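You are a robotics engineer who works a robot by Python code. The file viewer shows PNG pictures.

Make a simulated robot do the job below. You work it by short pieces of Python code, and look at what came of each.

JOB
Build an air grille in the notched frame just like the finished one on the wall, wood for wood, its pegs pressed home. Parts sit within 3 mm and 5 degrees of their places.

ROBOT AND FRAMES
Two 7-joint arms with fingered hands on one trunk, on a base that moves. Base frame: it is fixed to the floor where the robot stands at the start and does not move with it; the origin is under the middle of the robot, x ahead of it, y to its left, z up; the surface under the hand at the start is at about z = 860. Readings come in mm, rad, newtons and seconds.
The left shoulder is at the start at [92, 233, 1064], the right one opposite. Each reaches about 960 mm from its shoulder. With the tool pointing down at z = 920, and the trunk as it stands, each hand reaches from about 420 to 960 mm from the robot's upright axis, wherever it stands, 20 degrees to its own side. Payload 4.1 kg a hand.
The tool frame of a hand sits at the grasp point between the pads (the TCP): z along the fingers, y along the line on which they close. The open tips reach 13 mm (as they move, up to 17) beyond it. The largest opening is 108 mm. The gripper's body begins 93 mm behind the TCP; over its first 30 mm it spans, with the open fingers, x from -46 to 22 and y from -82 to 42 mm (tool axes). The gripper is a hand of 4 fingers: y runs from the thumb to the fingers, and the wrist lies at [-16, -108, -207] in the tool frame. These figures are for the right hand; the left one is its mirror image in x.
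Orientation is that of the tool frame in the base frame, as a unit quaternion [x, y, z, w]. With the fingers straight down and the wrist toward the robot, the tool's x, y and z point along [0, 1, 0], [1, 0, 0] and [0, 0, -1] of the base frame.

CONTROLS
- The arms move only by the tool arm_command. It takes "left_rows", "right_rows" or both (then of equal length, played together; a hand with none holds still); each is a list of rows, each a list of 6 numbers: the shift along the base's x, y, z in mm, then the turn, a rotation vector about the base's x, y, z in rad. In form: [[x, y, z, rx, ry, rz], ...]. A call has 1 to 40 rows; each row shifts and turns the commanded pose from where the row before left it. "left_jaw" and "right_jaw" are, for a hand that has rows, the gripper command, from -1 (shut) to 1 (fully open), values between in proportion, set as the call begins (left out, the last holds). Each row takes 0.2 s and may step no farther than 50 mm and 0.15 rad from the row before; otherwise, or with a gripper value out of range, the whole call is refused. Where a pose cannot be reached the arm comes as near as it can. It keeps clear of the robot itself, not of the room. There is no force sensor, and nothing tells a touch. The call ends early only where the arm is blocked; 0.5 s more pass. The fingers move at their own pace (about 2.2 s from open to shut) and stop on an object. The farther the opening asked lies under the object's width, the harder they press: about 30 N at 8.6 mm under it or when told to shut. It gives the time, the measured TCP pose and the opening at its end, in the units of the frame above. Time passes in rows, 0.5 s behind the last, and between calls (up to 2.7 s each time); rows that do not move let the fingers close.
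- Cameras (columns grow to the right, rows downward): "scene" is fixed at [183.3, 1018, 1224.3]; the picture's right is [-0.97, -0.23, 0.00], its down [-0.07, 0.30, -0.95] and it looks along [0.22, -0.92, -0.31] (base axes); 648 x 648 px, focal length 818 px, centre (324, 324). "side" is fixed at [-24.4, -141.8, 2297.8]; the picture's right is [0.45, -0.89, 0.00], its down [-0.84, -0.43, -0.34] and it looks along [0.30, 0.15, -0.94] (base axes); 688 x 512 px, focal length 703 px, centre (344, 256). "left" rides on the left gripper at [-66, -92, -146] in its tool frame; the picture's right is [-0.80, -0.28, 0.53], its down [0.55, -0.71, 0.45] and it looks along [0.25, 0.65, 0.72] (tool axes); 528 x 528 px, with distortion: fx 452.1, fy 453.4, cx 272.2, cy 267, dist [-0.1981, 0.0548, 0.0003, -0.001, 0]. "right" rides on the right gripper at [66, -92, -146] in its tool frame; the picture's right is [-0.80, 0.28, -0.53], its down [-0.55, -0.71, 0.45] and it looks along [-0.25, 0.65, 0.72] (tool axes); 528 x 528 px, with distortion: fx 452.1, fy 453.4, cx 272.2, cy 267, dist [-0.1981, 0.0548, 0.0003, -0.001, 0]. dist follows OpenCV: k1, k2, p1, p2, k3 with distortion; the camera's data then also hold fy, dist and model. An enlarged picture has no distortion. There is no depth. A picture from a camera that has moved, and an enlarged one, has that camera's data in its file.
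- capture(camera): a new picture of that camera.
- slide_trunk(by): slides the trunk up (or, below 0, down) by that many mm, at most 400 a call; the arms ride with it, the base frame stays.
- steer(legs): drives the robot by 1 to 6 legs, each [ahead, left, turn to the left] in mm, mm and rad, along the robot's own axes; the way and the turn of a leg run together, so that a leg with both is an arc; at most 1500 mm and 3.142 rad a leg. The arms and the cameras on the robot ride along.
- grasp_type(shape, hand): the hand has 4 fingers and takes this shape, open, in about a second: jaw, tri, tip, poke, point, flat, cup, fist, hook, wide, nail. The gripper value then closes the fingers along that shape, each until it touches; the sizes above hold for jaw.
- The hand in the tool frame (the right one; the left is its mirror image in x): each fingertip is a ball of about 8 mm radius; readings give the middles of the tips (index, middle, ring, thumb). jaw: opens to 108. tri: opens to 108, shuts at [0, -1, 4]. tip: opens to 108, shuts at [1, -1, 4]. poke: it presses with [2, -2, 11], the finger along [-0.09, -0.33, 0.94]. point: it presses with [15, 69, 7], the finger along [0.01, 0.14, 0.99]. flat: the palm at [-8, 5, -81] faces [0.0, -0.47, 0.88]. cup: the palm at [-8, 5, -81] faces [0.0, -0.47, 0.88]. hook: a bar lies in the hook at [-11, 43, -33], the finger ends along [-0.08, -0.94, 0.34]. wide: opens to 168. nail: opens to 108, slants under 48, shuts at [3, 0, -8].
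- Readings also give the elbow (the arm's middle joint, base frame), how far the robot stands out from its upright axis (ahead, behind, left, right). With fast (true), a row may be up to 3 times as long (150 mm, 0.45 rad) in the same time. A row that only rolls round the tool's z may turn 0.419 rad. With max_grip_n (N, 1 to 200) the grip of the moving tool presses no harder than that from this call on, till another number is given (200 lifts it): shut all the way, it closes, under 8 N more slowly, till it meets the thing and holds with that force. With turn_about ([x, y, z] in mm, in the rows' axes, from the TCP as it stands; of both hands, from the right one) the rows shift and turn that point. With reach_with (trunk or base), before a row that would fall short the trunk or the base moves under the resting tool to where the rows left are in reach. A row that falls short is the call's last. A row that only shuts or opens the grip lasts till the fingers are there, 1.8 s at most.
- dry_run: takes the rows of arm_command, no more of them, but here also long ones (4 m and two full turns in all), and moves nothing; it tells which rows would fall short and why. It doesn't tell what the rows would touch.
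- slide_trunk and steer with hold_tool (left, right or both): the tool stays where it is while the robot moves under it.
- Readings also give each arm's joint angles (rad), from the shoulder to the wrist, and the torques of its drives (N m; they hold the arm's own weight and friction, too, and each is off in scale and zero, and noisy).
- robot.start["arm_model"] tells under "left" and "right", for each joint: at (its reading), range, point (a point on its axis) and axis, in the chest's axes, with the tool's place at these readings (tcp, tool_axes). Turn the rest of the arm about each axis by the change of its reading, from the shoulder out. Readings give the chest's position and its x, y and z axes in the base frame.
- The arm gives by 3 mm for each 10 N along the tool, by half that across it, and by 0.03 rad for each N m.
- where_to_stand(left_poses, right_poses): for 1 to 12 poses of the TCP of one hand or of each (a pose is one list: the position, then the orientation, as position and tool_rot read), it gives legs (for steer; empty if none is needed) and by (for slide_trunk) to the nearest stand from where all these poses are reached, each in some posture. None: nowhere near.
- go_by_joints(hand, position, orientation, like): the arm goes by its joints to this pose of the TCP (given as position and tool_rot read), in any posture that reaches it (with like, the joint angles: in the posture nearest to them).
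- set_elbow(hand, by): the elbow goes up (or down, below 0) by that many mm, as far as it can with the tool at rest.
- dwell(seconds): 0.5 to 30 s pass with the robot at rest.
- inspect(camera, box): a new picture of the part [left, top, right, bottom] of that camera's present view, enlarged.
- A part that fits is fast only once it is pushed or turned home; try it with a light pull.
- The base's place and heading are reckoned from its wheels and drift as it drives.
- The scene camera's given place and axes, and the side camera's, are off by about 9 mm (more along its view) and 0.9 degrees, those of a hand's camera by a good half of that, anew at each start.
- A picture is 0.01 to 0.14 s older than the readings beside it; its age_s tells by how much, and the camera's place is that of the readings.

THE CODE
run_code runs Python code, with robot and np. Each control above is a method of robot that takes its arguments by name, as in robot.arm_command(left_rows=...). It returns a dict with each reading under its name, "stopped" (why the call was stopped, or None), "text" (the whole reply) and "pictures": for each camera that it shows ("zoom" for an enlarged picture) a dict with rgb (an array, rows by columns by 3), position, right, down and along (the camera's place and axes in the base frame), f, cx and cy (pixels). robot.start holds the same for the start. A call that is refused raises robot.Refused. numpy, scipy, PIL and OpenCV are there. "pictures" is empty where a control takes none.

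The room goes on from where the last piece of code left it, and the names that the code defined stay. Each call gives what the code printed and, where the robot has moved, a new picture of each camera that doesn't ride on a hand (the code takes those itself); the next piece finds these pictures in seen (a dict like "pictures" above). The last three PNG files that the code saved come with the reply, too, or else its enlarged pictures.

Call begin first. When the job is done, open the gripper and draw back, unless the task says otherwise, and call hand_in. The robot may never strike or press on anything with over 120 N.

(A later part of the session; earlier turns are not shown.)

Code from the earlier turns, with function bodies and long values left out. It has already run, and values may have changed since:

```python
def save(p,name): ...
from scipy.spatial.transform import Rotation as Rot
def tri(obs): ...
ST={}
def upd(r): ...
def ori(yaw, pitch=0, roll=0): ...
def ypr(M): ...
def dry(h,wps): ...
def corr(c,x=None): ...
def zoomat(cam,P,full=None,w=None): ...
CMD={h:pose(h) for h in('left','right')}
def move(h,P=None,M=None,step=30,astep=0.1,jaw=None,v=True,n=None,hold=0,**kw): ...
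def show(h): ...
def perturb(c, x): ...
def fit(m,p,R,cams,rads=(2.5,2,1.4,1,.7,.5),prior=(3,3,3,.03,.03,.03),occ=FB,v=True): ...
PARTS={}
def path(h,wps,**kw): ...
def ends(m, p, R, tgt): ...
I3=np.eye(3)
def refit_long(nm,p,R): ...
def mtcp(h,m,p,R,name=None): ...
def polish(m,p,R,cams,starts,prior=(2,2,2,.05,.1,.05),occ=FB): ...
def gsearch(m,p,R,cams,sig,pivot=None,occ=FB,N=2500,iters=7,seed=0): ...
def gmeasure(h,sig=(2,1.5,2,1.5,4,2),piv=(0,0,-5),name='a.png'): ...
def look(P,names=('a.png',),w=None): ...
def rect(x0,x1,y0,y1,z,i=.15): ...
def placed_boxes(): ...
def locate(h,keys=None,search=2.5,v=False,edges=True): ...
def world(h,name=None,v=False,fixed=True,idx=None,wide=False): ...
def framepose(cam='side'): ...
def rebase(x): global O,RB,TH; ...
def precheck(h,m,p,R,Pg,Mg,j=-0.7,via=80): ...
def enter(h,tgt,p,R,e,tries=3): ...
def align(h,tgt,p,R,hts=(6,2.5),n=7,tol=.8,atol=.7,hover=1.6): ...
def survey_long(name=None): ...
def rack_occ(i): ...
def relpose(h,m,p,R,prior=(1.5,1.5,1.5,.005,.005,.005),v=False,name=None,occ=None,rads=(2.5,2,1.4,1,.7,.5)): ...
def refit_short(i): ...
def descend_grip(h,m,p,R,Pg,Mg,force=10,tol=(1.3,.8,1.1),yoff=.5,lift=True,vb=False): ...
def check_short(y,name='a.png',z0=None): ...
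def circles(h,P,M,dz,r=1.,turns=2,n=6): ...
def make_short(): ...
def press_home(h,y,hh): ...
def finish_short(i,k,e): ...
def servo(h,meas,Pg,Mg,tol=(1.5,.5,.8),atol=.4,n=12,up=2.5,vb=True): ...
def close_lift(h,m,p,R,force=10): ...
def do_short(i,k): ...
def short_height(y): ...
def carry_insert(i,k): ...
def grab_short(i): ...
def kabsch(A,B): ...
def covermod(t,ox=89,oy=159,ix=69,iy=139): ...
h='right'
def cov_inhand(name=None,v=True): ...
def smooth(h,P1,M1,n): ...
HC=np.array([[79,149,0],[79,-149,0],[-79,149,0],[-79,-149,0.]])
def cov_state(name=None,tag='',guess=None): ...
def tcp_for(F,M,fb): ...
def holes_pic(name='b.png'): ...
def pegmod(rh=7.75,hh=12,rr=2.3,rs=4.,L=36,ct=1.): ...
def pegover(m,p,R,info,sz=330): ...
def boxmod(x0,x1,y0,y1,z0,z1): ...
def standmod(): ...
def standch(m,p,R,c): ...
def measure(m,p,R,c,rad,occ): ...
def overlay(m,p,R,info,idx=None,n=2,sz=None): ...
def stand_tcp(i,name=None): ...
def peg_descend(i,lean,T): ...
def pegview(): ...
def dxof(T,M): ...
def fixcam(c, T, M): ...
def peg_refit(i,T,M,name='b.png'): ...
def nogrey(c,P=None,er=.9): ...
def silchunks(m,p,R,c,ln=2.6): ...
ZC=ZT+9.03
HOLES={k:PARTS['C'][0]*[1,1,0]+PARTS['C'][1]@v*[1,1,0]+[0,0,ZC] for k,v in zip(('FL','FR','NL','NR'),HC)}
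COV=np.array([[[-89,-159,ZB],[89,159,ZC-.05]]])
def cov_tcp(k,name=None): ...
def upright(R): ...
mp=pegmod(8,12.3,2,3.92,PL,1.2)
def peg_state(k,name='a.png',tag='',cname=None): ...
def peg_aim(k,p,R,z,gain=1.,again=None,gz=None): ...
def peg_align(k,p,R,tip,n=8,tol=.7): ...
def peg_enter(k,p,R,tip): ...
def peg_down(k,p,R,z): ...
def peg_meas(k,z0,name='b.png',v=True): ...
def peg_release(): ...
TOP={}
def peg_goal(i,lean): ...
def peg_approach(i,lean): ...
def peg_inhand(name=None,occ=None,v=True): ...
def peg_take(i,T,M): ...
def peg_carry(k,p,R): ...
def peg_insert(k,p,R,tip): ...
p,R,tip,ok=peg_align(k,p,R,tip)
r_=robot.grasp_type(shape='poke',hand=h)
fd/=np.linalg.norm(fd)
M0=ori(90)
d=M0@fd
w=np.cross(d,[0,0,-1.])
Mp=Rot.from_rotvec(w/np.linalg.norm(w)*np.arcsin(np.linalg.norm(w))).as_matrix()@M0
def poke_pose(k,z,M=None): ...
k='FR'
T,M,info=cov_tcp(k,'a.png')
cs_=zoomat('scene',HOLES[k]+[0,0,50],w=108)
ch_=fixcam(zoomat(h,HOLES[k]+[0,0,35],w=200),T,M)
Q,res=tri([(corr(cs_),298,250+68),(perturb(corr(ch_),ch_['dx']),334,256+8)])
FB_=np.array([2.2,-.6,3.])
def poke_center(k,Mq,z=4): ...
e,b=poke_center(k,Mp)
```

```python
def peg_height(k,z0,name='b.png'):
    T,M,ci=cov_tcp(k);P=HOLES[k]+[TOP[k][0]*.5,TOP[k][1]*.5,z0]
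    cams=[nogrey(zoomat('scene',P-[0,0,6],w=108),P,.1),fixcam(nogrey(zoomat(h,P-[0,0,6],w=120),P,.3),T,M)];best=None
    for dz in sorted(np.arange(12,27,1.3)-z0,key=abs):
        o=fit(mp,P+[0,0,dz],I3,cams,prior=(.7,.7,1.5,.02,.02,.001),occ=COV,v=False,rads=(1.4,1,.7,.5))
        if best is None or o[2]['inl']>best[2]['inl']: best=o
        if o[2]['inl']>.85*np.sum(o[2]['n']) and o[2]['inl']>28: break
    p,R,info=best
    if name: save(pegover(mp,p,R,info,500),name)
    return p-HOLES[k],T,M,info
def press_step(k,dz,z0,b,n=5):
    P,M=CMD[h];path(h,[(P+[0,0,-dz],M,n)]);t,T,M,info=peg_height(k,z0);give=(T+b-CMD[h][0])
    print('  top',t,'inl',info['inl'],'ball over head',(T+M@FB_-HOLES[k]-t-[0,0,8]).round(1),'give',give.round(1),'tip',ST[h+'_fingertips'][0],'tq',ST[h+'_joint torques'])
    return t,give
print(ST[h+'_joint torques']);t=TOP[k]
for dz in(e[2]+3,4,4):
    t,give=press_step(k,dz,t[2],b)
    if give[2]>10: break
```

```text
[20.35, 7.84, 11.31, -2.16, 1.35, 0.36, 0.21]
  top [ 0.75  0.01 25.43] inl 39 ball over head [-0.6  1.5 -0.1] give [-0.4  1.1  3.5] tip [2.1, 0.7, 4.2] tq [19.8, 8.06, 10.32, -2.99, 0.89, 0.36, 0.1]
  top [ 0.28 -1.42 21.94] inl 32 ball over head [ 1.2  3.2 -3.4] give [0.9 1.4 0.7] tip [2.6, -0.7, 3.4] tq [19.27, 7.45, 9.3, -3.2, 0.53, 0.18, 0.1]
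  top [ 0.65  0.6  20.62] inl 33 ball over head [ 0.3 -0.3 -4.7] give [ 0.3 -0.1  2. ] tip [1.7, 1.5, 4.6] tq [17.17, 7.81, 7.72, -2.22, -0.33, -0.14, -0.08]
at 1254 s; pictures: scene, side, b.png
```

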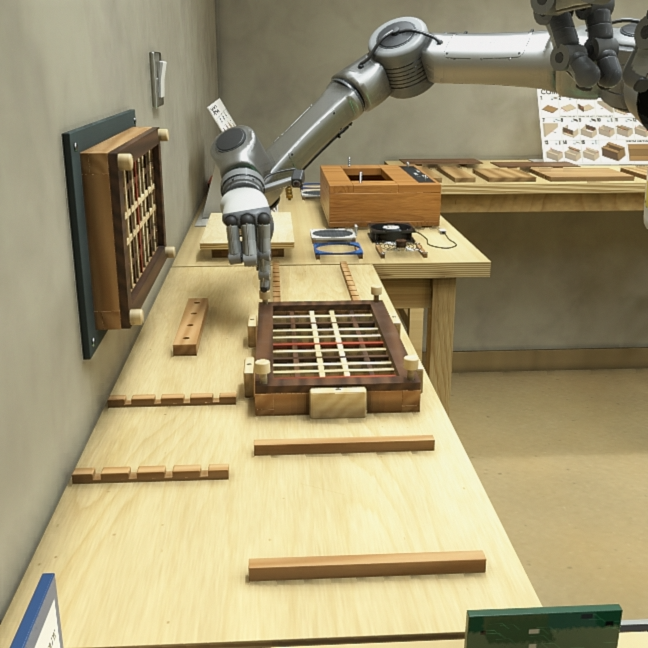

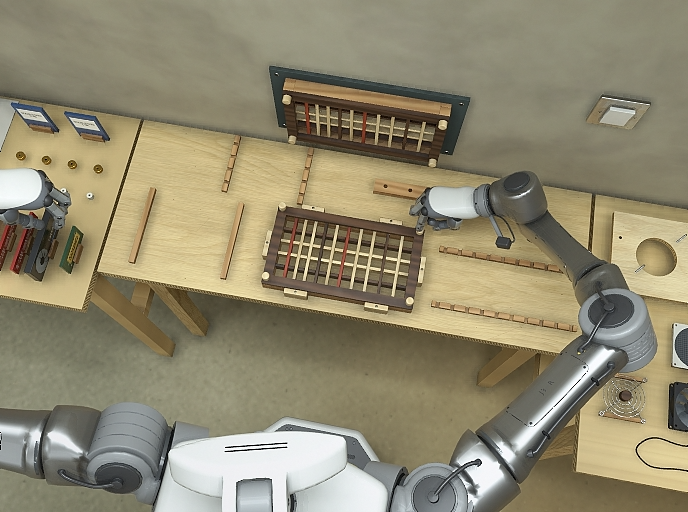

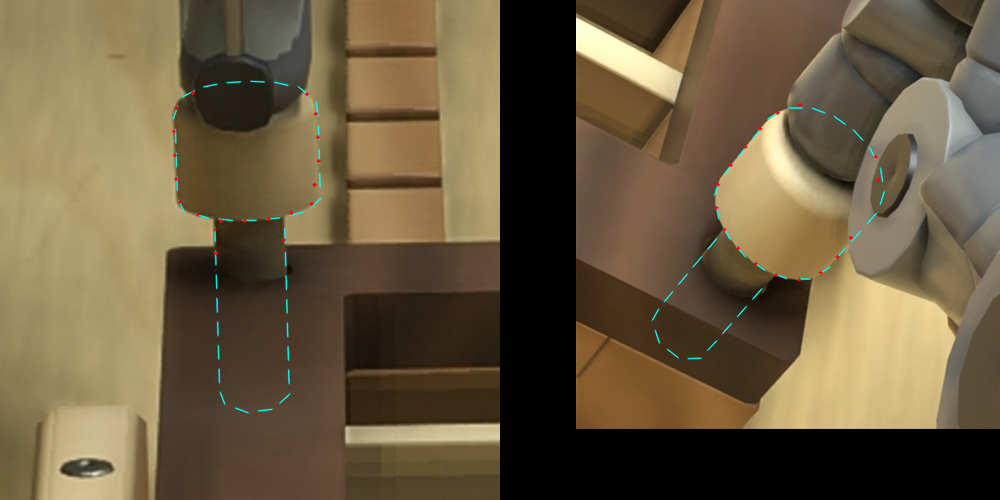

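```python
for dz in(4,4,4):
    t,give=press_step(k,dz,t[2]-2,b)
    if give[2]>10 or t[2]<12.6: break
save(np.hstack([zoomat('scene',HOLES[k]+[0,0,40],w=108)['rgb'][68:580],zoomat('side',HOLES[k]+[0,0,25],w=115)['rgb']]),'a.png')
```

```text
top [ 0.44 -0.91 19.21] inl 27 ball over head [ 1.8  2.  -3.9] give [1.7 0.7 5.4] tip [2.7, 0.0, 3.1] tq [14.99, 7.82, 4.5, -2.57, -1.42, -0.31, -0.19]
  top [ 0.48 -0.46 13.11] inl 31 ball over head [ 3.2  2.5 -4.4] give [3.1 1.6 2.8] tip [3.4, -1.4, 2.7] tq [15.79, 8.48, 5.84, -3.17, -1.0, -0.43, -0.13]
  top [ 0.15 -0.04 12.18] inl 25 ball over head [ 0.7  2.1 -4.3] give [0.2 1.6 6. ] tip [2.0, 1.3, 2.9] tq [14.0, 5.28, 4.58, -3.0, -1.48, -0.5, -0.22]
at 1258 s; pictures: scene, side, b.png, a.png
```

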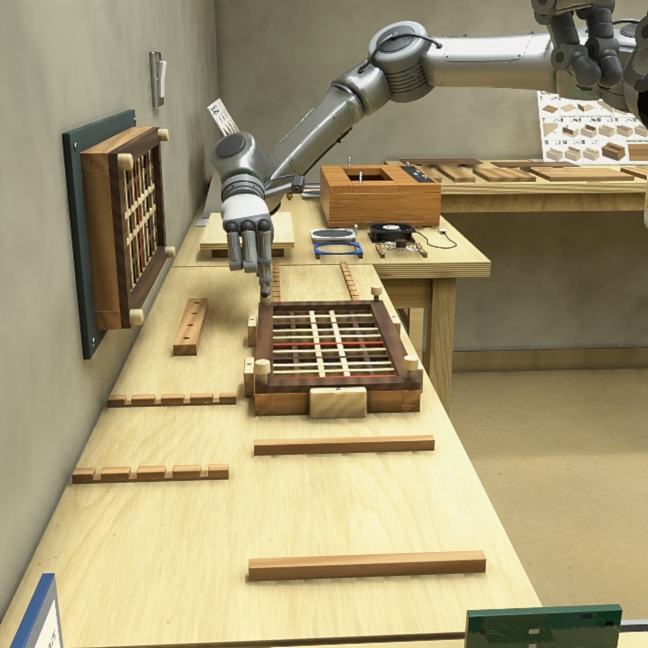

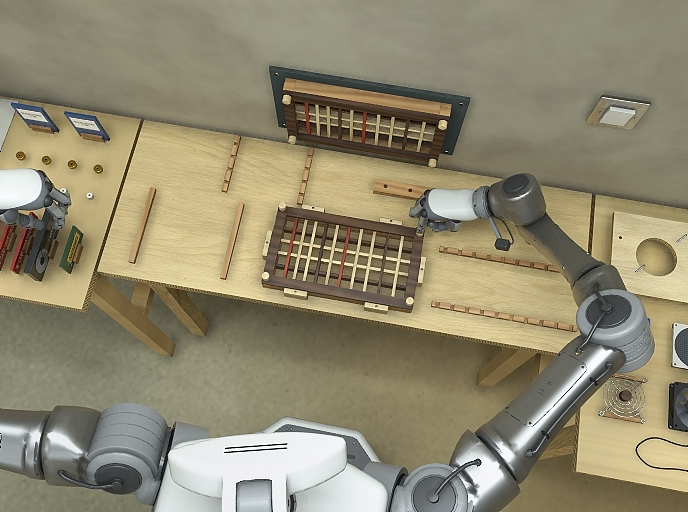

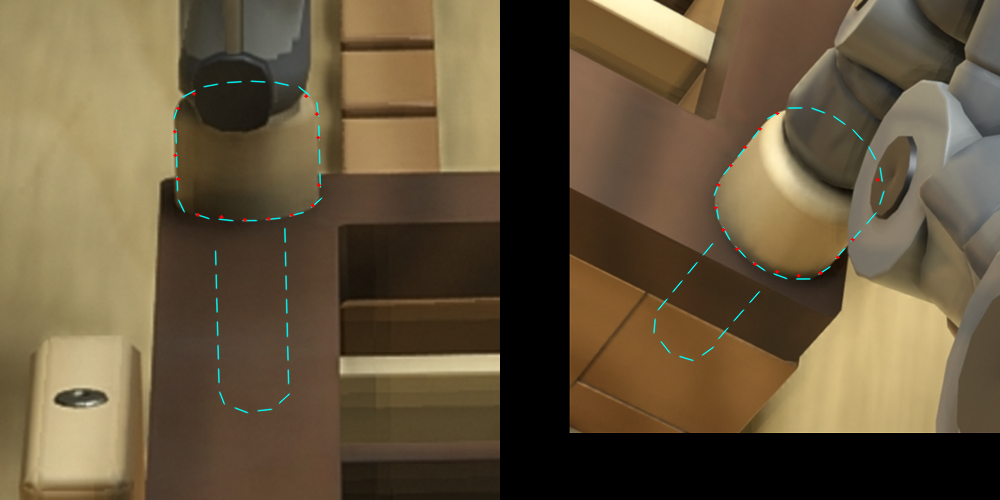

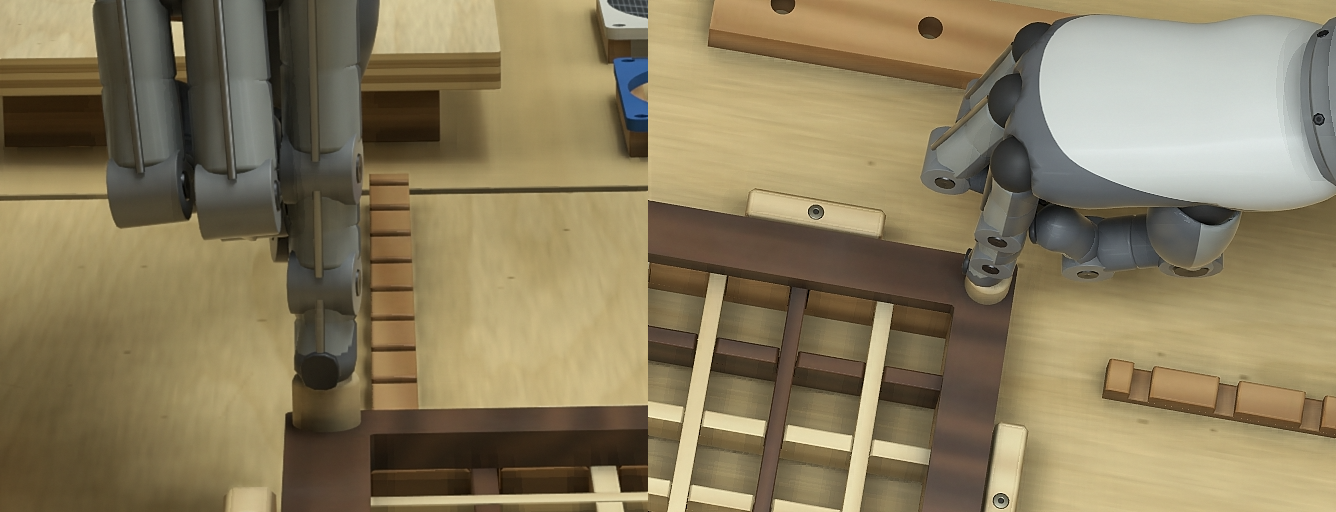

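```python
t,give=press_step(k,3,12.2,b)
P,M=CMD[h];path(h,[(P+[0,0,16],M,5),(P+[0,0,55],M,4)])
def press_peg(k,Mq):
    P,M=CMD[h];assert P[2]>940
    move(h,poke_pose(k,62,Mq)+[-5,3,0],Mq,step=22,v=False);move(h,poke_pose(k,42,Mq)+[-5,3,0],Mq,step=8)
    e,b=poke_center(k,Mq);assert np.hypot(*e[:2])<2.5
    t=TOP[k];t,give=press_step(k,e[2]+5,t[2]-1,b,7)
    for j in range(7):
        t,give=press_step(k,4,max(12.2,t[2]-3),b)
        if give[2]>11 or t[2]<12.6: break
    if give[2]<8: t,give=press_step(k,3,12.2,b)
    P,M=CMD[h];path(h,[(P+[0,0,16],M,5),(P+[0,0,60],M,4)]);return t
press_peg('NR',Mp)
for k in('FR','NR'): peg_meas(k,12.2,'a.png' if k=='FR' else 'c.png')
```

```text
top [ 0.19  0.07 12.2 ] inl 25 ball over head [ 0.6  1.5 -4.5] give [0.2 1.2 8.8] tip [1.6, 2.3, 3.5] tq [11.76, 2.62, 2.56, -2.69, -2.39, -0.88, -0.33]
right P [ -74.2 -148.3  948.3] err [ 7.2 -1.4  1. ] ypr [ 90.42   5.49 -19.14] gap 0.0 q [ 1.43  1.33 -1.94  1.97 -0.18  0.59  1.33] elb [-248. -539. 1262.]
  ball over head [ 0.14 -0.76  3.53]
  top [ 0.2  -0.44 22.34] inl 29 ball over head [-0.5 -4.  -0.6] give [-0.7 -3.4  2.6] tip [1.6, 0.5, 1.8] tq [13.75, 7.91, 9.8, -0.07, 0.32, 0.24, 0.08]
  top [ 0.42  1.24 20.13] inl 32 ball over head [-0.6 -4.1 -2.1] give [-0.6 -1.8  2.8] tip [1.6, 0.5, 1.8] tq [12.47, 7.4, 7.56, -0.21, -0.54, -0.05, -0.07]
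  top [ 0.03 -0.52 19.32] inl 26 ball over head [-0.7 -1.1 -3.6] give [-1.1 -0.6  4.6] tip [1.9, 3.2, 3.8] tq [13.48, 7.87, 6.93, 0.0, -0.7, -0.09, 0.02]
  top [ 0.28 -0.21 17.19] inl 23 ball over head [ 1.1  0.8 -4.9] give [1.  1.5 5.1] tip [3.9, -2.1, 1.3] tq [11.57, 7.64, 5.33, -1.46, -1.09, -0.24, -0.1]
  top [ 0.08  0.57 26.21] inl 23 ball over head [ -2.8  -2.4 -17. ] give [-3.1 -0.9  6. ] tip [1.8, 1.2, 3.0] tq [10.59, 7.4, 6.14, -0.01, -1.03, -0.02, 0.04]
  top [ 0.48  0.07 21.72] inl 20 ball over head [ -2.2  -2.6 -16.2] give [-2.1 -1.6  6.3] tip [2.4, 3.6, 3.6] tq [10.67, 5.89, 5.4, -0.91, -1.14, -0.31, -0.12]
  top [ 0.7   0.33 12.56] inl 18 ball over head [-1.2  0.8 -6.6] give [-0.9  2.1 10.8] tip [2.2, 0.9, 3.6] tq [6.99, 6.3, -0.57, -3.22, -2.77, -0.8, -0.46]
FR top [ 0.5  -0.63 12.15] axis [-0.08 -0.29] [18, 20] 33 med 0.07
NR top [ 0.48 -0.91 12.38] axis [-0.08 -0.02] [17, 6] 19 med 0.12
at 1279 s; pictures: scene, side, b.png, a.png, c.png
```

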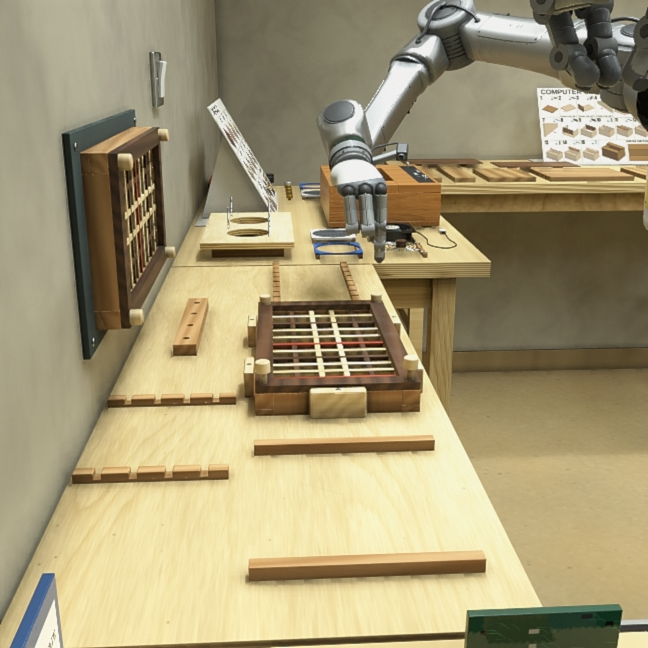

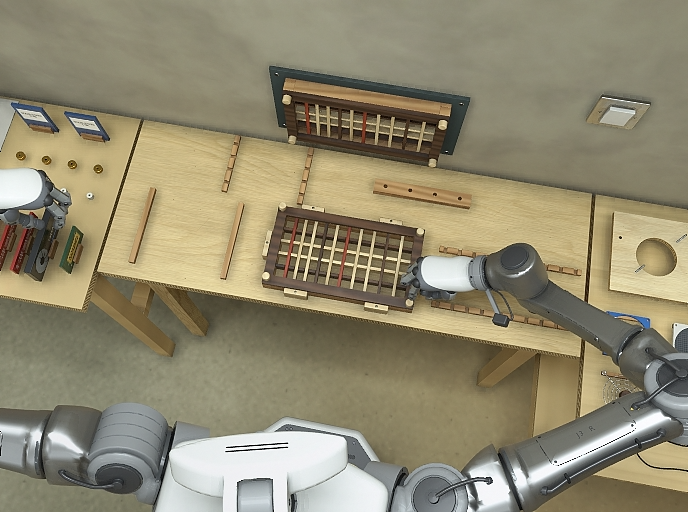

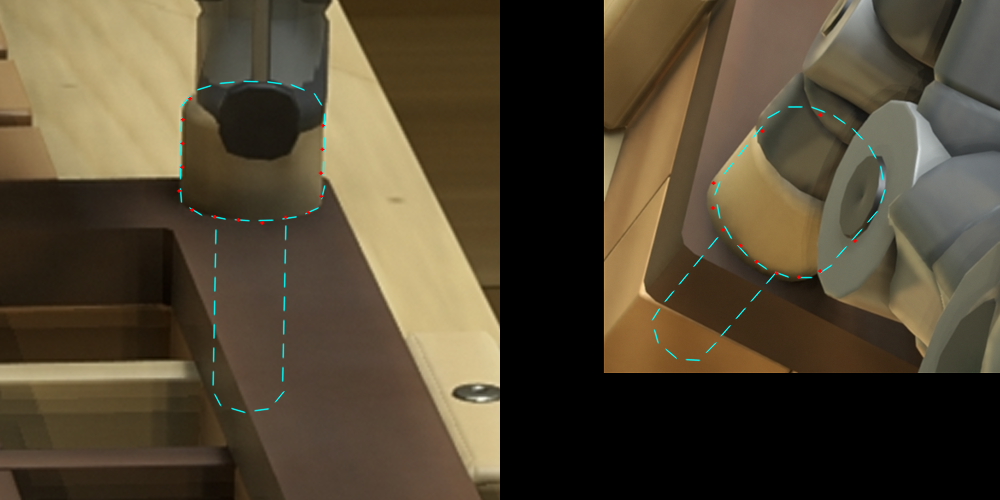

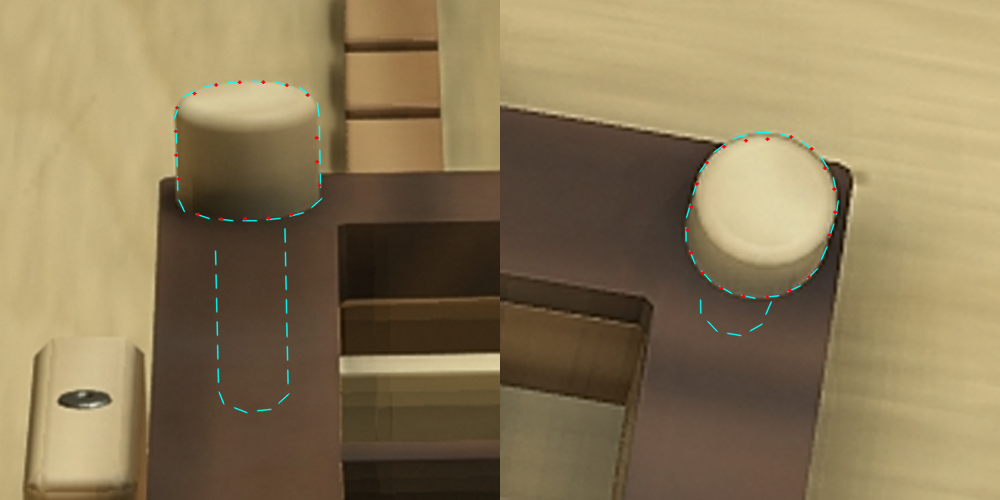

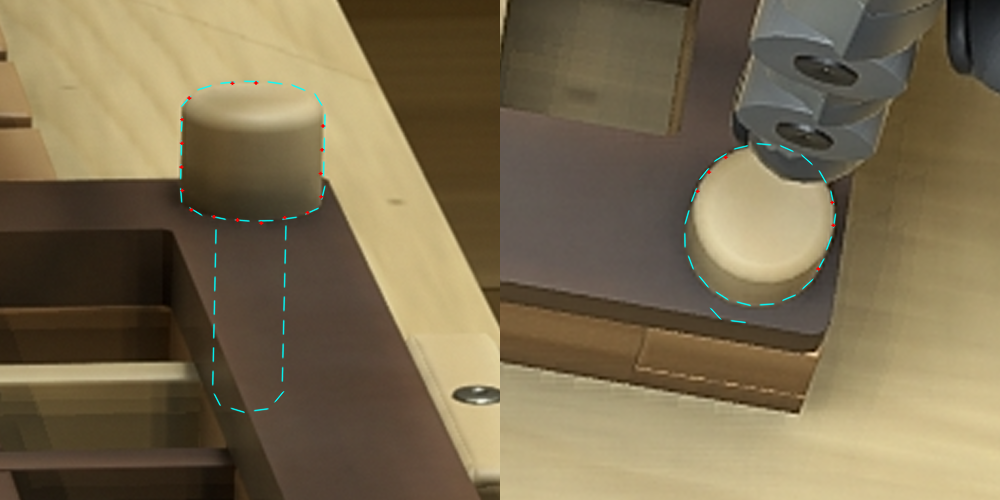

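```python
def peg_height(k,z0,name='b.png'):
    T,M,ci=cov_tcp(k);zb=(T+M@FB_-HOLES[k])[2]-8;z0=float(np.clip(zb+4,12.2,TOP[k][2]));P=HOLES[k]+[TOP[k][0]*.5,TOP[k][1]*.5,z0]
    cams=[nogrey(zoomat('scene',P-[0,0,6],w=108),P,.1),fixcam(nogrey(zoomat(h,P-[0,0,6],w=120),P,.3),T,M)];best=None
    for dz in(0,-1.2,1.2,-2.4,2.4,-3.6,3.6):
        if z0+dz<11.5: continue
        o=fit(mp,P+[0,0,dz],I3,cams,prior=(.7,.7,1.5,.02,.02,.001),occ=COV,v=False,rads=(1.4,1,.7,.5))
        if best is None or o[2]['inl']>best[2]['inl']: best=o
    p,R,info=best
    if name: save(pegover(mp,p,R,info,500),name)
    return p-HOLES[k],T,M,info
pc_,Rc_,e_=cov_state(guess=PARTS['C'],tag='cover')
press_peg('NL',Mp)
```

```text
cover xy [ 0.19 -0.58] deg [-0.   -0.07  0.04] gap FL FR NL NR [0.3 0.3 0.1 0.1] inl 438/510 med 0.08 cmd [ -84.6 -149.4  959.9]
right P [-75.7 150.2 947.9] err [ 5.9 -1.4  0.6] ypr [ 90.42   5.49 -19.14] gap 0.0 q [ 1.58  0.65 -1.87  1.87 -0.07  0.11  1.61] elb [ -97. -328. 1241.]
  ball over head [-0.06 -0.5   3.7 ]
  top [ 0.07  0.41 24.45] inl 34 ball over head [ 0.5 -2.8 -1.9] give [ 0.8 -2.   2. ] tip [2.5, 2.1, 4.3] tq [18.36, 5.45, 10.67, -0.24, -0.2, 0.15, 0.09]
  top [ 0.13 -0.57 21.25] inl 27 ball over head [-0.1 -1.6 -1.8] give [ 0.2 -1.8  2.9] tip [2.0, 1.1, 3.2] tq [17.24, 5.66, 8.98, 0.05, -0.22, 0.07, -0.03]
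  top [-0.02 -1.34 19.42] inl 29 ball over head [ 1.1  1.  -0.4] give [ 1.3 -0.   6.5] tip [3.5, -0.6, 2.7] tq [14.44, 5.87, 4.1, -0.88, -0.61, -0.04, -0.08]
  top [ 0.71  1.68 17.07] inl 24 ball over head [-1.8 -5.7 -4.9] give [-0.9 -3.7  3.6] tip [3.6, -4.6, -0.2] tq [18.81, 4.02, 12.98, 0.44, 0.07, 0.03, 0.16]
  top [ 0.17 -0.13 13.14] inl 16 ball over head [-2.8 -1.4 -5.5] give [-2.5 -1.2  3.1] tip [3.3, -6.1, 0.3] tq [18.34, 3.79, 12.38, -0.22, -0.12, -0.08, 0.1]
  top [-0.14 -0.93 12.22] inl 18 ball over head [-3.1 -2.8 -9.8] give [-3.  -3.4  1.9] tip [3.0, -5.6, 0.7] tq [19.41, 3.21, 14.96, -0.18, 0.14, -0.25, 0.05]
  top [-0.14 -0.29 12.95] inl 12 ball over head [ -1.4  -5.5 -13. ] give [-1.3 -5.4  2.4] tip [4.4, -4.2, 0.0] tq [18.68, 2.87, 13.02, -0.21, 0.06, -0.24, 0.05]
at 1297 s; pictures: scene, side, b.png
```

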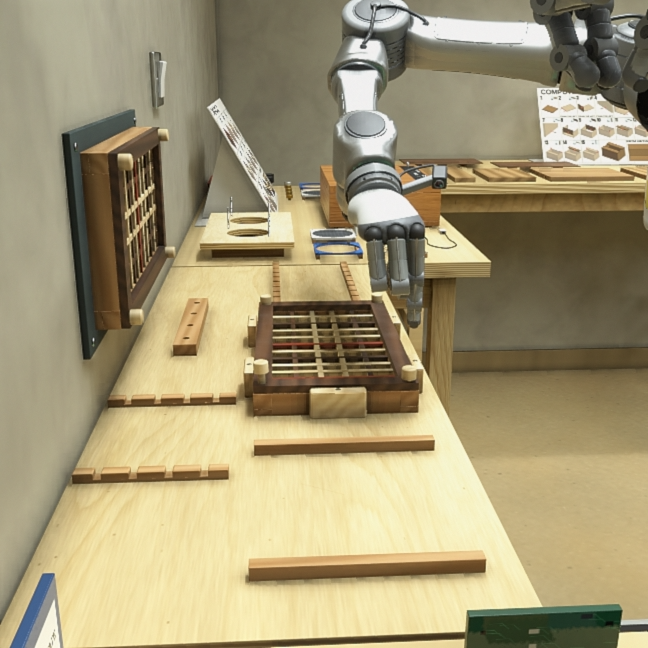

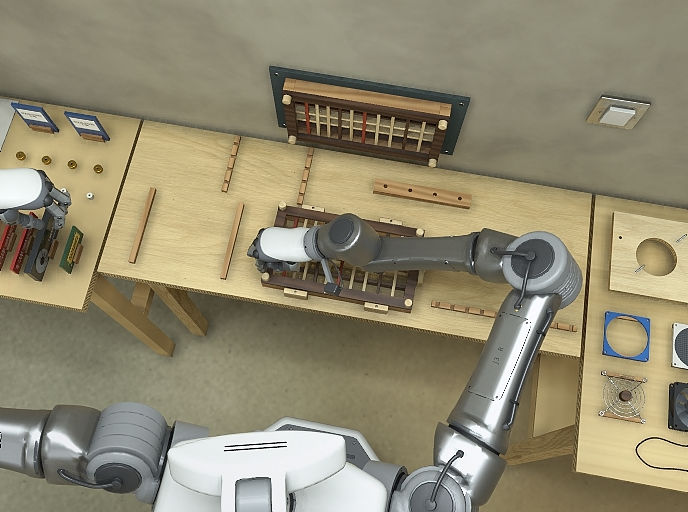

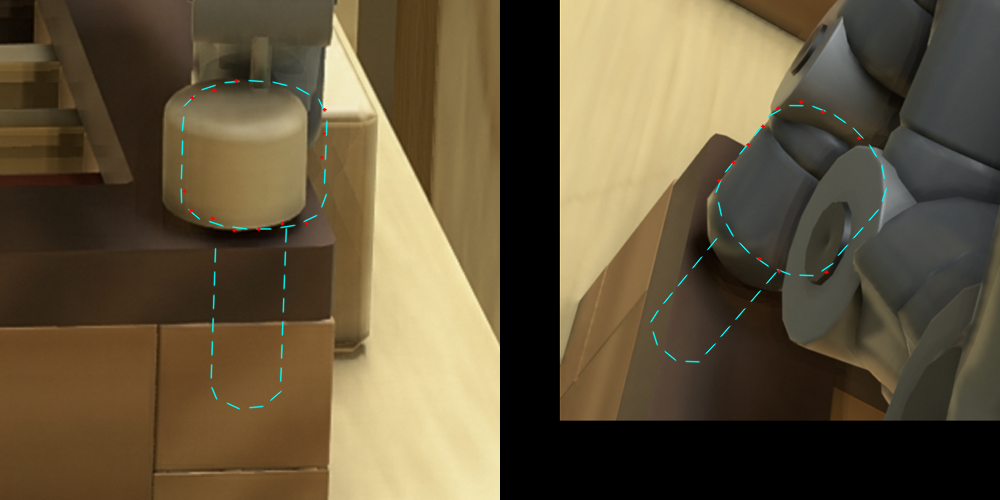

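```python
move(h,(-30,-330,1010),Mp,step=25,v=False)
def remeasure():
    pc_,Rc_,e_=cov_state(guess=PARTS['C'],tag='cover');PARTS['C']=(pc_,Rc_)
    for k,v in zip(('FL','FR','NL','NR'),HC): HOLES[k]=(pc_+Rc_@v)*[1,1,0]+[0,0,ZC]
    ims=[]
    for k in HOLES:
        TOP[k]=peg_meas(k,TOP[k][2] if k=='FL' else 13,None);ims.append(zoomat('scene',HOLES[k]+[0,0,5],w=108)['rgb'][124:524,124:524])
    save(np.vstack([np.hstack(ims[:2]),np.hstack(ims[2:])]),'a.png')
remeasure();print(ST[h+'_fingertips'])
```

```text
cover xy [0.75 0.69] deg [ 0.   -0.07 -0.49] gap FL FR NL NR [0.3 0.3 0.1 0.1] inl 446/530 med 0.08 cmd [ -30. -330. 1010.]
FL top [ 1.45 -1.06 24.07] axis [ 1.62 -0.83] [26, 21] 37 med 0.09
FR top [ 0.03 -0.15 12.11] axis [ 0.19 -0.32] [19, 20] 35 med 0.07
NL top [ 0.16  0.48 14.34] axis [-0.21  0.53] [21, 19] 37 med 0.06
NR top [-0.16 -0.09 12.26] axis [-0.33 -0.32] [17, 11] 24 med 0.10
[[3.0, 0.1, 2.7], [-9.8, -3.9, -51.5], [-26.8, -7.9, -57.9], [6.1, -3.9, -43.7]]
at 1302 s; pictures: scene, side, a.png
```

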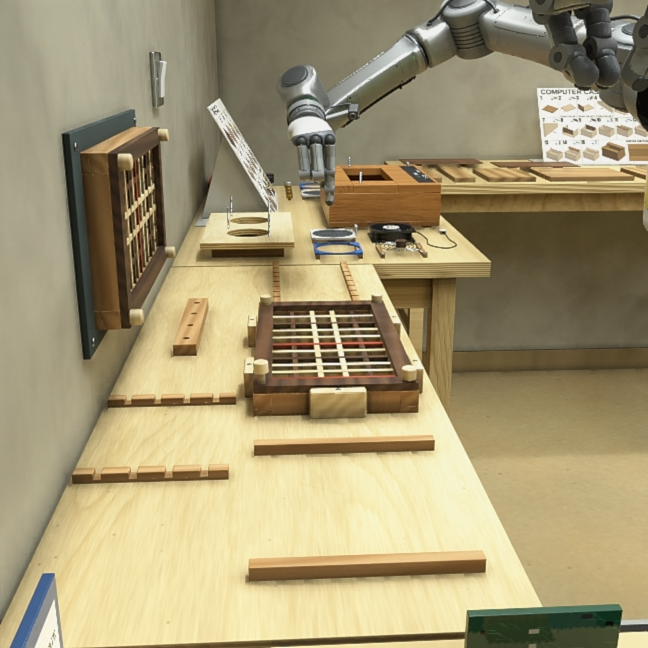

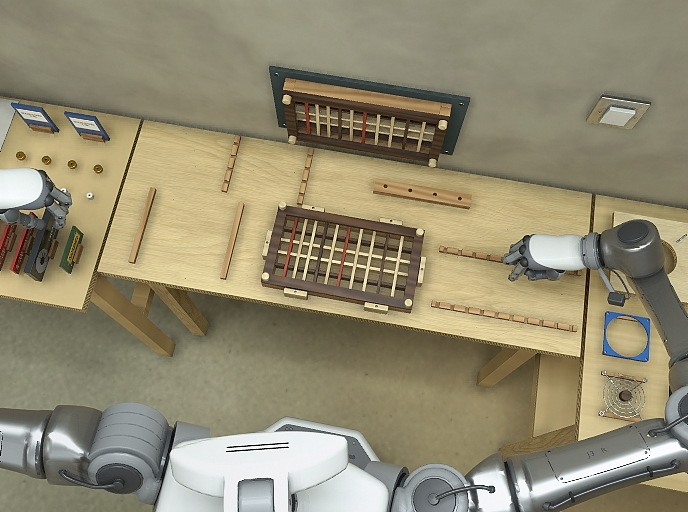

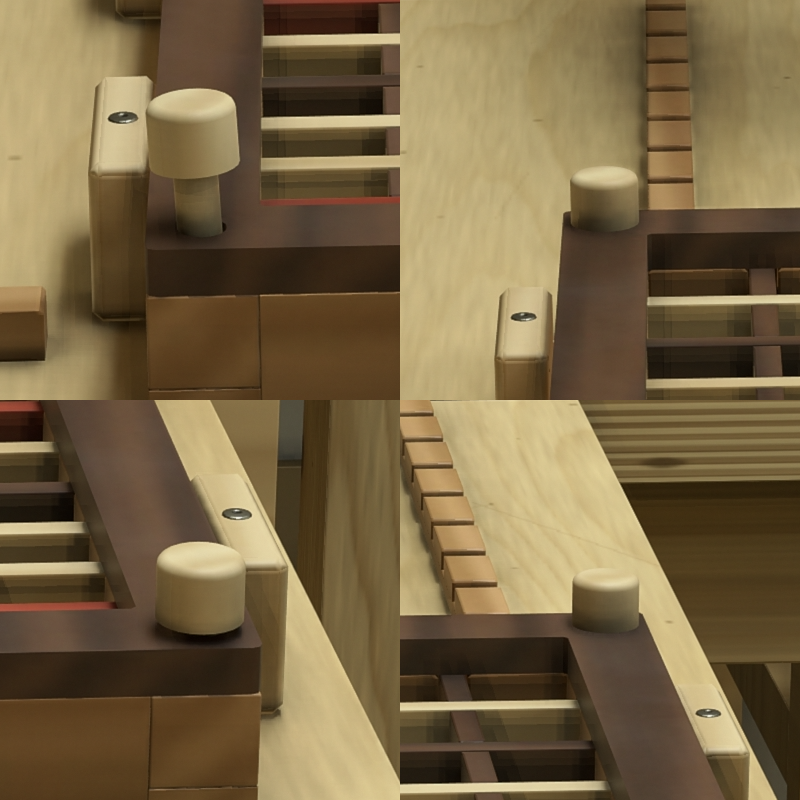

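```python
FB_=np.array([2.0,-1.5,3.2])
def press_step(k,dz,t,b,lat,n=5):
    P,M=CMD[h];path(h,[(P+[lat[0],lat[1],-dz],M,n)]);t,T,M,info=peg_height(k,t[2]);give=(T+b-CMD[h][0]);o=T+M@FB_-HOLES[k]-t-[0,0,8]
    print('  top',t,'inl',info['inl'],'ball over head',o.round(1),'give',give.round(1),'tip',ST[h+'_fingertips'][0],'tq',ST[h+'_joint torques'])
    return t,give,o
def press_peg(k,Mq):
    P,M=CMD[h];assert P[2]>940
    move(h,poke_pose(k,62,Mq)+[-5,3,0],Mq,step=22,v=False);move(h,poke_pose(k,TOP[k][2]+16,Mq)+[-5,3,0],Mq,step=8)
    e,b=poke_center(k,Mq);assert np.hypot(*e[:2])<2.5
    t=TOP[k];t,give,o=press_step(k,e[2]+5,t,b,-.5*e[:2],7)
    for j in range(7):
        if ST[h+'_fingertips'][0][1]<-3.5 or o[2]<-8: print('slip');break
        if give[2]>11 or (t[2]<12.6 and give[2]>7): break
        t,give,o=press_step(k,3.5,t,b,np.clip(-.4*(o[:2]-[0,.7]),-1.2,1.2))
    P,M=CMD[h];path(h,[(P+[0,0,16],M,5),(P+[0,0,62],M,4)]);return t
press_peg('NL',Mp)
```

```text
right P [-71.6 152.3 938.6] err [ 7.9 -1.9  2.5] ypr [ 90.55   5.59 -19.16] gap 0.0 q [ 1.57  0.64 -1.87  1.85 -0.07  0.11  1.6 ] elb [ -93. -326. 1230.]
  ball over head [-1.21  0.    2.7 ]
  ball over head [ 0.52 -0.28  6.45]
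  top [ 0.32  0.41 13.81] inl 32 ball over head [ 0.3  0.  -2.5] give [ 0.5 -0.1  3.6] tip [1.6, 1.0, 4.2] tq [16.81, 6.2, 6.72, -0.85, -0.29, -0.1, -0.1]
  top [ 0.25  0.28 12.27] inl 28 ball over head [ 0.   1.9 -4.3] give [0.3 1.4 3.7] tip [2.4, 2.2, 3.3] tq [17.12, 6.28, 8.0, -0.41, -0.37, -0.17, 0.0]
  top [-0.14 -0.02 12.14] inl 23 ball over head [ 0.8 -0.1 -7.4] give [ 0.7 -0.4  4. ] tip [2.5, 1.2, 3.1] tq [15.05, 5.62, 5.02, -0.6, -0.75, -0.02, -0.11]
  top [-0.15 -0.28 12.12] inl 23 ball over head [ 1.5  2.6 -6.8] give [1.7 1.7 8.1] tip [2.5, 0.2, 3.2] tq [13.24, 6.42, 1.12, 0.26, -1.02, 0.2, -0.15]
at 1320 s; pictures: scene, side, b.png
```

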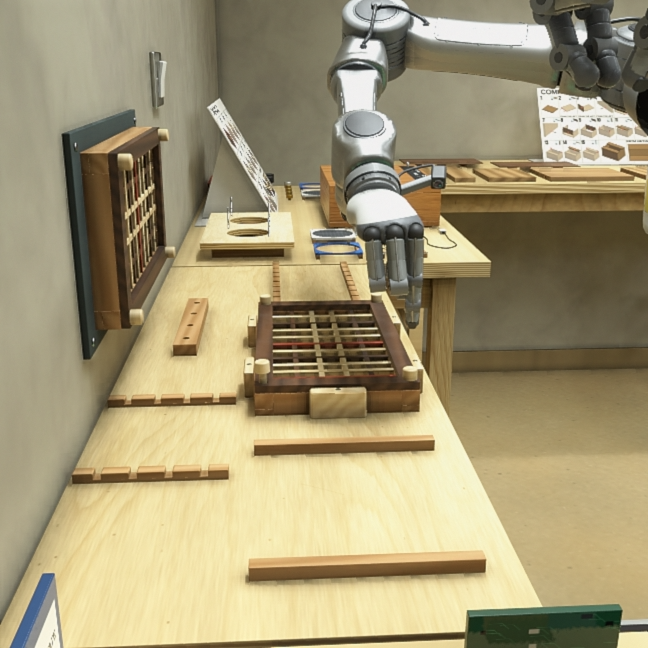

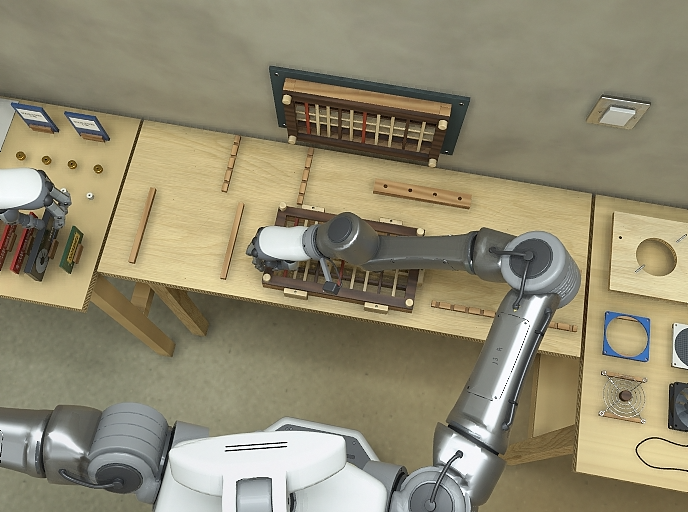

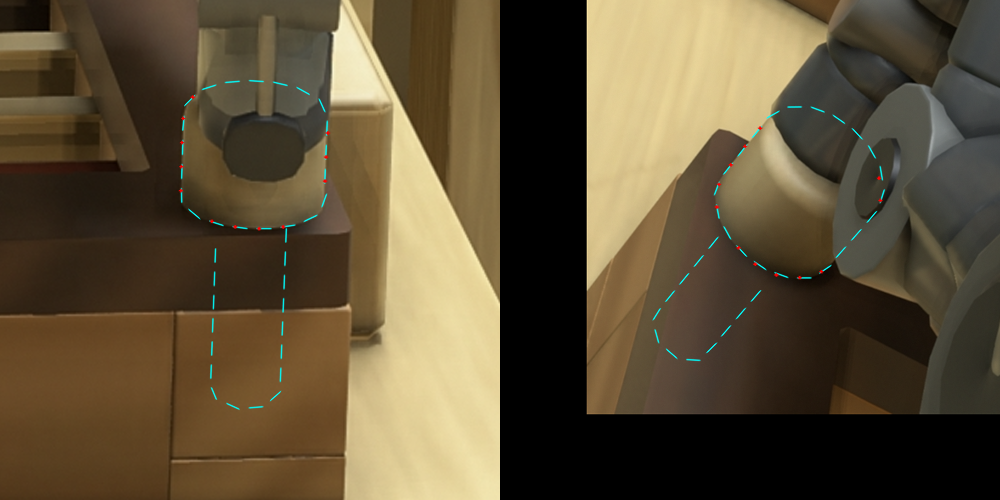

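```python
move(h,(-30,-330,1010),Mp,step=25,v=False);remeasure()
move(h,(30,60,990),Mp,step=25,v=False)
press_peg('FL',Mp)
move(h,(20,40,1000),Mp,step=20,v=False);move(h,(-60,-400,1040),Mp,step=25,v=False);TOP['FL'][2]=13;remeasure()
```

```text
cover xy [ 0.35 -0.63] deg [ 0.   -0.07 -0.08] gap FL FR NL NR [0.3 0.3 0.1 0.1] inl 468/531 med 0.08 cmd [ -30. -330. 1010.]
FL top [ 1.29 -1.   24.06] axis [ 1.11 -0.47] [26, 21] 34 med 0.10
FR top [ 0.05 -0.16 12.13] axis [ 0.16 -0.34] [19, 20] 37 med 0.06
NL top [ 0.05 -0.46 12.56] axis [-0.38 -0.83] [21, 19] 38 med 0.06
NR top [-0.11 -0.13 12.3 ] axis [-0.25 -0.25] [17, 12] 26 med 0.12
right P [ 85.4 149.1 949.1] err [ 7.3 -1.5  3.3] ypr [ 90.55   5.46 -19.28] gap 0.0 q [ 1.58  0.5  -1.89  1.25  0.03  0.58  1.55] elb [ -81. -275. 1221.]
  ball over head [1.36 1.14 3.72]
  ball over head [1.22 1.06 3.67]
  ball over head [ 0.35 -0.49  4.45]
  top [ 0.66 -1.9  22.45] inl 34 ball over head [-1.1 -0.2 -3.4] give [-1.7 -1.2  0.3] tip [1.4, 0.9, 4.4] tq [22.27, 7.31, 9.96, -2.97, 0.52, 0.18, 0.12]
  top [ 0.47 -0.25 21.51] inl 24 ball over head [-0.1 -0.7 -6.2] give [-1.3 -0.5  0.1] tip [3.1, -2.2, 2.1] tq [21.23, 7.64, 9.31, -3.0, 0.43, 0.17, 0.11]
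  top [ 0.24  0.38 20.13] inl 24 ball over head [ 0.3 -1.5 -6.2] give [-1.2 -1.2  2.2] tip [2.3, 2.2, 4.0] tq [18.65, 6.19, 7.31, -2.18, -0.41, 0.09, -0.04]
  top [ 0.13  0.04 17.31] inl 23 ball over head [ 1.3 -0.2 -4. ] give [-0.1 -1.1  5.1] tip [3.2, -2.3, 2.3] tq [16.97, 9.12, 3.39, -2.22, -1.55, 0.11, -0.12]
  top [-0.11  0.25 12.68] inl 21 ball over head [ 0.6  1.1 -3.8] give [-0.6  0.   4.2] tip [3.2, -1.2, 2.5] tq [18.12, 6.7, 5.75, -2.04, -0.83, -0.03, -0.04]
  top [-0.2   0.54 12.17] inl 26 ball over head [ 0.2 -0.9 -5.1] give [-0.8 -1.6  5.8] tip [2.2, 0.1, 3.3] tq [17.66, 4.81, 5.65, -2.42, -0.72, -0.06, -0.09]
  top [ 0.18  0.35 12.01] inl 17 ball over head [ 0.4 -0.5 -7.3] give [-0.2 -1.9  7. ] tip [2.0, 1.2, 3.7] tq [16.13, 4.39, 2.68, -2.21, -1.66, -0.35, -0.24]
  top [ 0.65 -0.69 12.24] inl 22 ball over head [-0.1  1.6 -7. ] give [-0.  -1.4 11. ] tip [1.7, 0.3, 2.7] tq [11.48, 3.39, -2.95, -1.15, -3.39, -0.37, -0.4]
cover xy [1.26 0.6 ] deg [ 0.   -0.03 -0.16] gap FL FR NL NR [0.3 0.3 0.2 0.2] inl 450/531 med 0.10 cmd [ -60. -400. 1040.]
FL top [-0.7   0.11 12.2 ] axis [-0.12 -0.44] [21, 19] 39 med 0.06
FR top [ 0.13 -0.04 12.13] axis [ 0.13 -0.29] [19, 20] 36 med 0.06
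NL top [-0.67 -0.53 12.56] axis [-0.27 -0.52] [21, 20] 37 med 0.05
NR top [-0.04 -0.34 12.23] axis [-0.49 -0.07] [19, 11] 26 med 0.16
at 1356 s; pictures: scene, side, b.png, a.png
```

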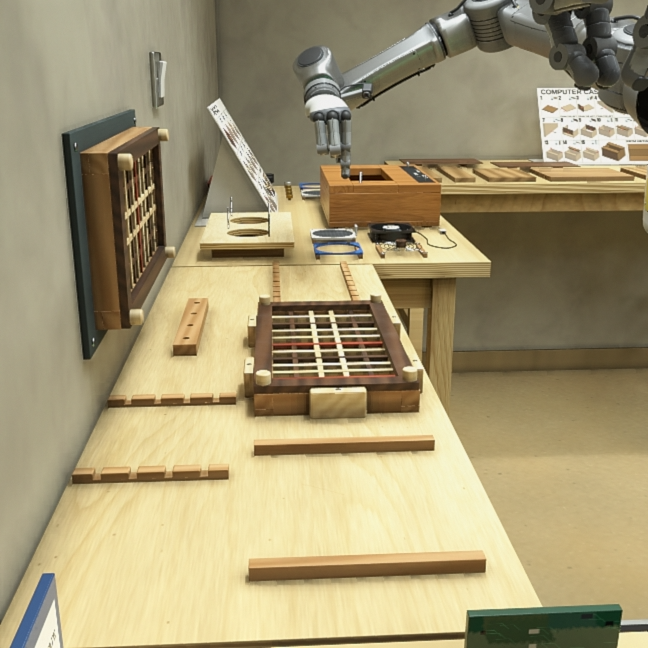

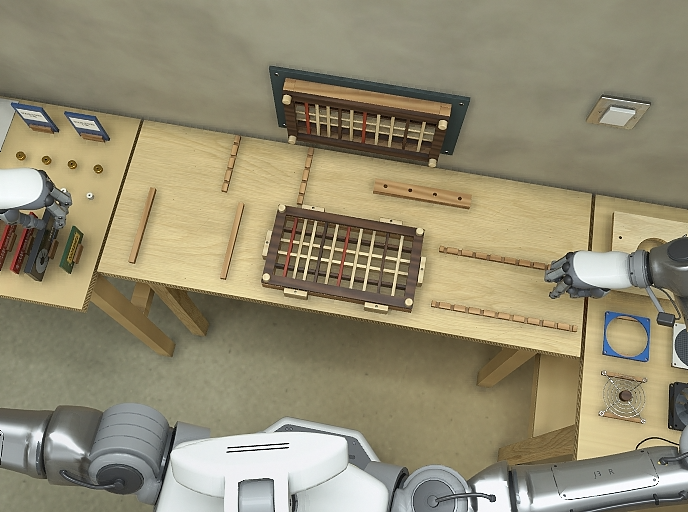

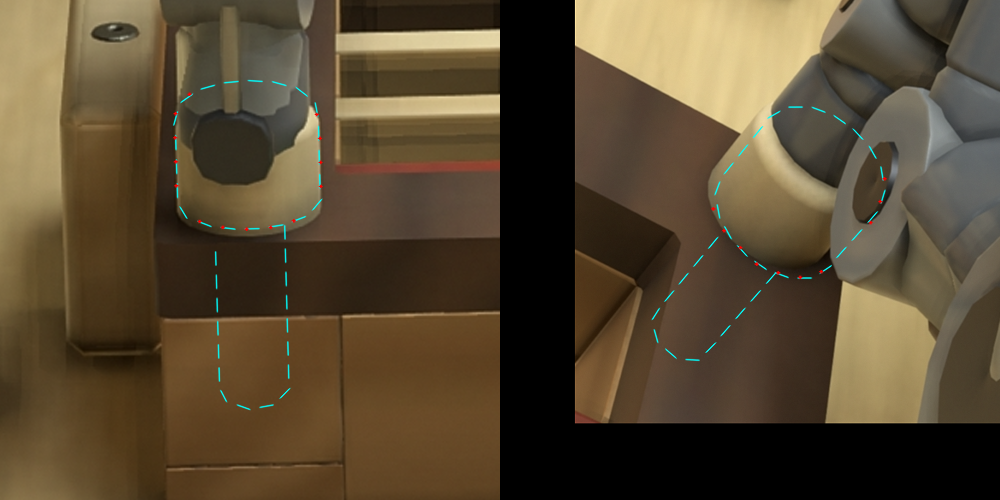

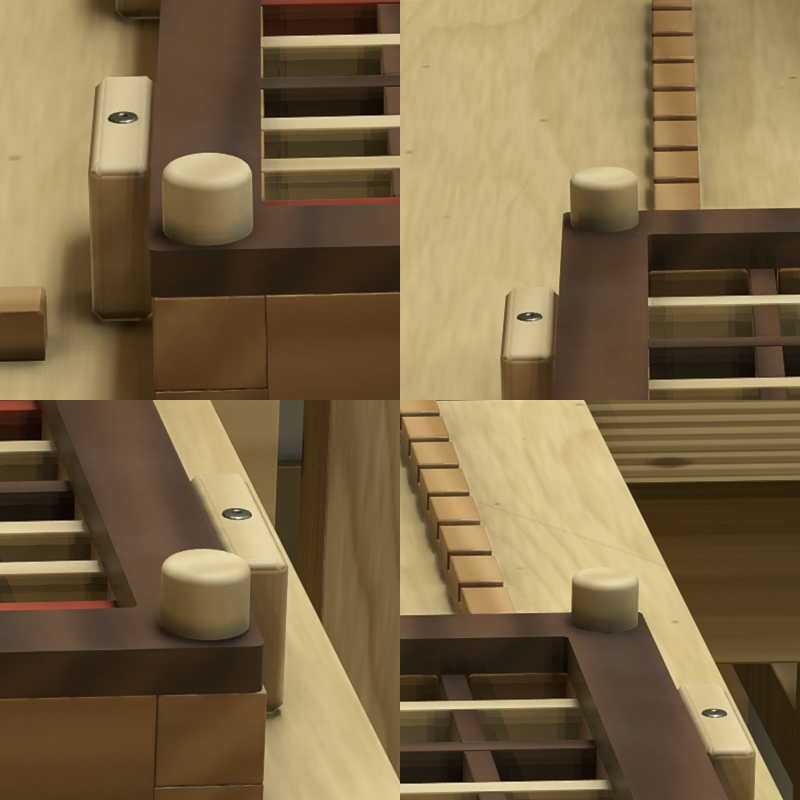

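```python
k='NL';Mq=Mp
move(h,poke_pose(k,75,Mq)+[-6,2,0],Mq,step=25,v=False);move(h,poke_pose(k,TOP[k][2]+16,Mq)+[-6,2,0],Mq,step=8)
e,b=poke_center(k,Mq);assert np.hypot(*e[:2])<2
t,give,o=press_step(k,e[2]+6,TOP[k],b,-.5*e[:2],7)
for j in range(5):
    if ST[h+'_fingertips'][0][1]<-3.5 or o[2]<-9: print('slip');break
    if give[2]>10: break
    t,give,o=press_step(k,3.5,t,b,np.clip(-.4*(o[:2]-[0,.7]),-1.2,1.2))
P,M=CMD[h];path(h,[(P+[0,0,20],M,8),(P+[0,0,66],M,4)])
move(h,(-60,-400,1040),Mp,step=25,v=False);remeasure()
```

```text
right P [-72.5 151.7 937.5] err [9.2 0.1 3.2] ypr [ 90.4    5.38 -19.12] gap 0.0 q [ 1.56  0.64 -1.87  1.86 -0.07  0.11  1.6 ] elb [ -98. -328. 1231.]
  ball over head [-3.77 -3.14  3.29]
  ball over head [-0.04 -0.54  3.28]
  top [-0.72  0.01 12.39] inl 30 ball over head [ 1.7  0.2 -0.7] give [1.6 0.6 4.7] tip [2.6, 1.4, 3.6] tq [17.61, 5.21, 9.28, -0.01, -0.16, 0.12, 0.09]
  top [-0.91 -0.04 12.26] inl 28 ball over head [-1.4 -0.6 -5.1] give [-1.  -0.4  3.6] tip [1.9, 0.9, 4.2] tq [17.09, 6.06, 8.0, 0.06, -0.29, 0.08, 0.04]
  top [-0.83 -0.08 12.24] inl 26 ball over head [ 0.2  1.4 -6.2] give [0.2 1.  6. ] tip [2.2, -0.4, 2.8] tq [16.08, 4.23, 5.72, -0.45, -0.41, -0.01, 0.02]
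  top [-0.73 -0.33 12.15] inl 22 ball over head [-1.7  0.5 -8.8] give [-1.6  0.1  6.8] tip [1.7, 1.6, 3.4] tq [12.82, 4.41, 1.63, -1.07, -0.89, -0.21, -0.27]
  top [-0.77 -0.38 12.19] inl 23 ball over head [-1.8  3.9 -8.5] give [-2.4  3.3 10.6] tip [2.8, 0.5, 2.2] tq [11.17, 3.52, -3.0, -1.81, -1.2, -0.25, -0.29]
cover xy [1.23 0.08] deg [ 0.   -0.02 -0.08] gap FL FR NL NR [0.3 0.3 0.2 0.2] inl 450/532 med 0.09 cmd [ -60. -400. 1040.]
FL top [-0.64  0.09 12.2 ] axis [-0.13 -0.39] [21, 19] 38 med 0.05
FR top [ 0.11 -0.04 12.15] axis [ 0.09 -0.32] [18, 20] 34 med 0.06
NL top [-0.7  -0.29 12.19] axis [-0.25 -0.25] [21, 19] 38 med 0.05
NR top [-0.05 -0.34 12.3 ] axis [-0.35 -0.26] [19, 11] 26 med 0.13
at 1381 s; pictures: scene, side, b.png, a.png
```

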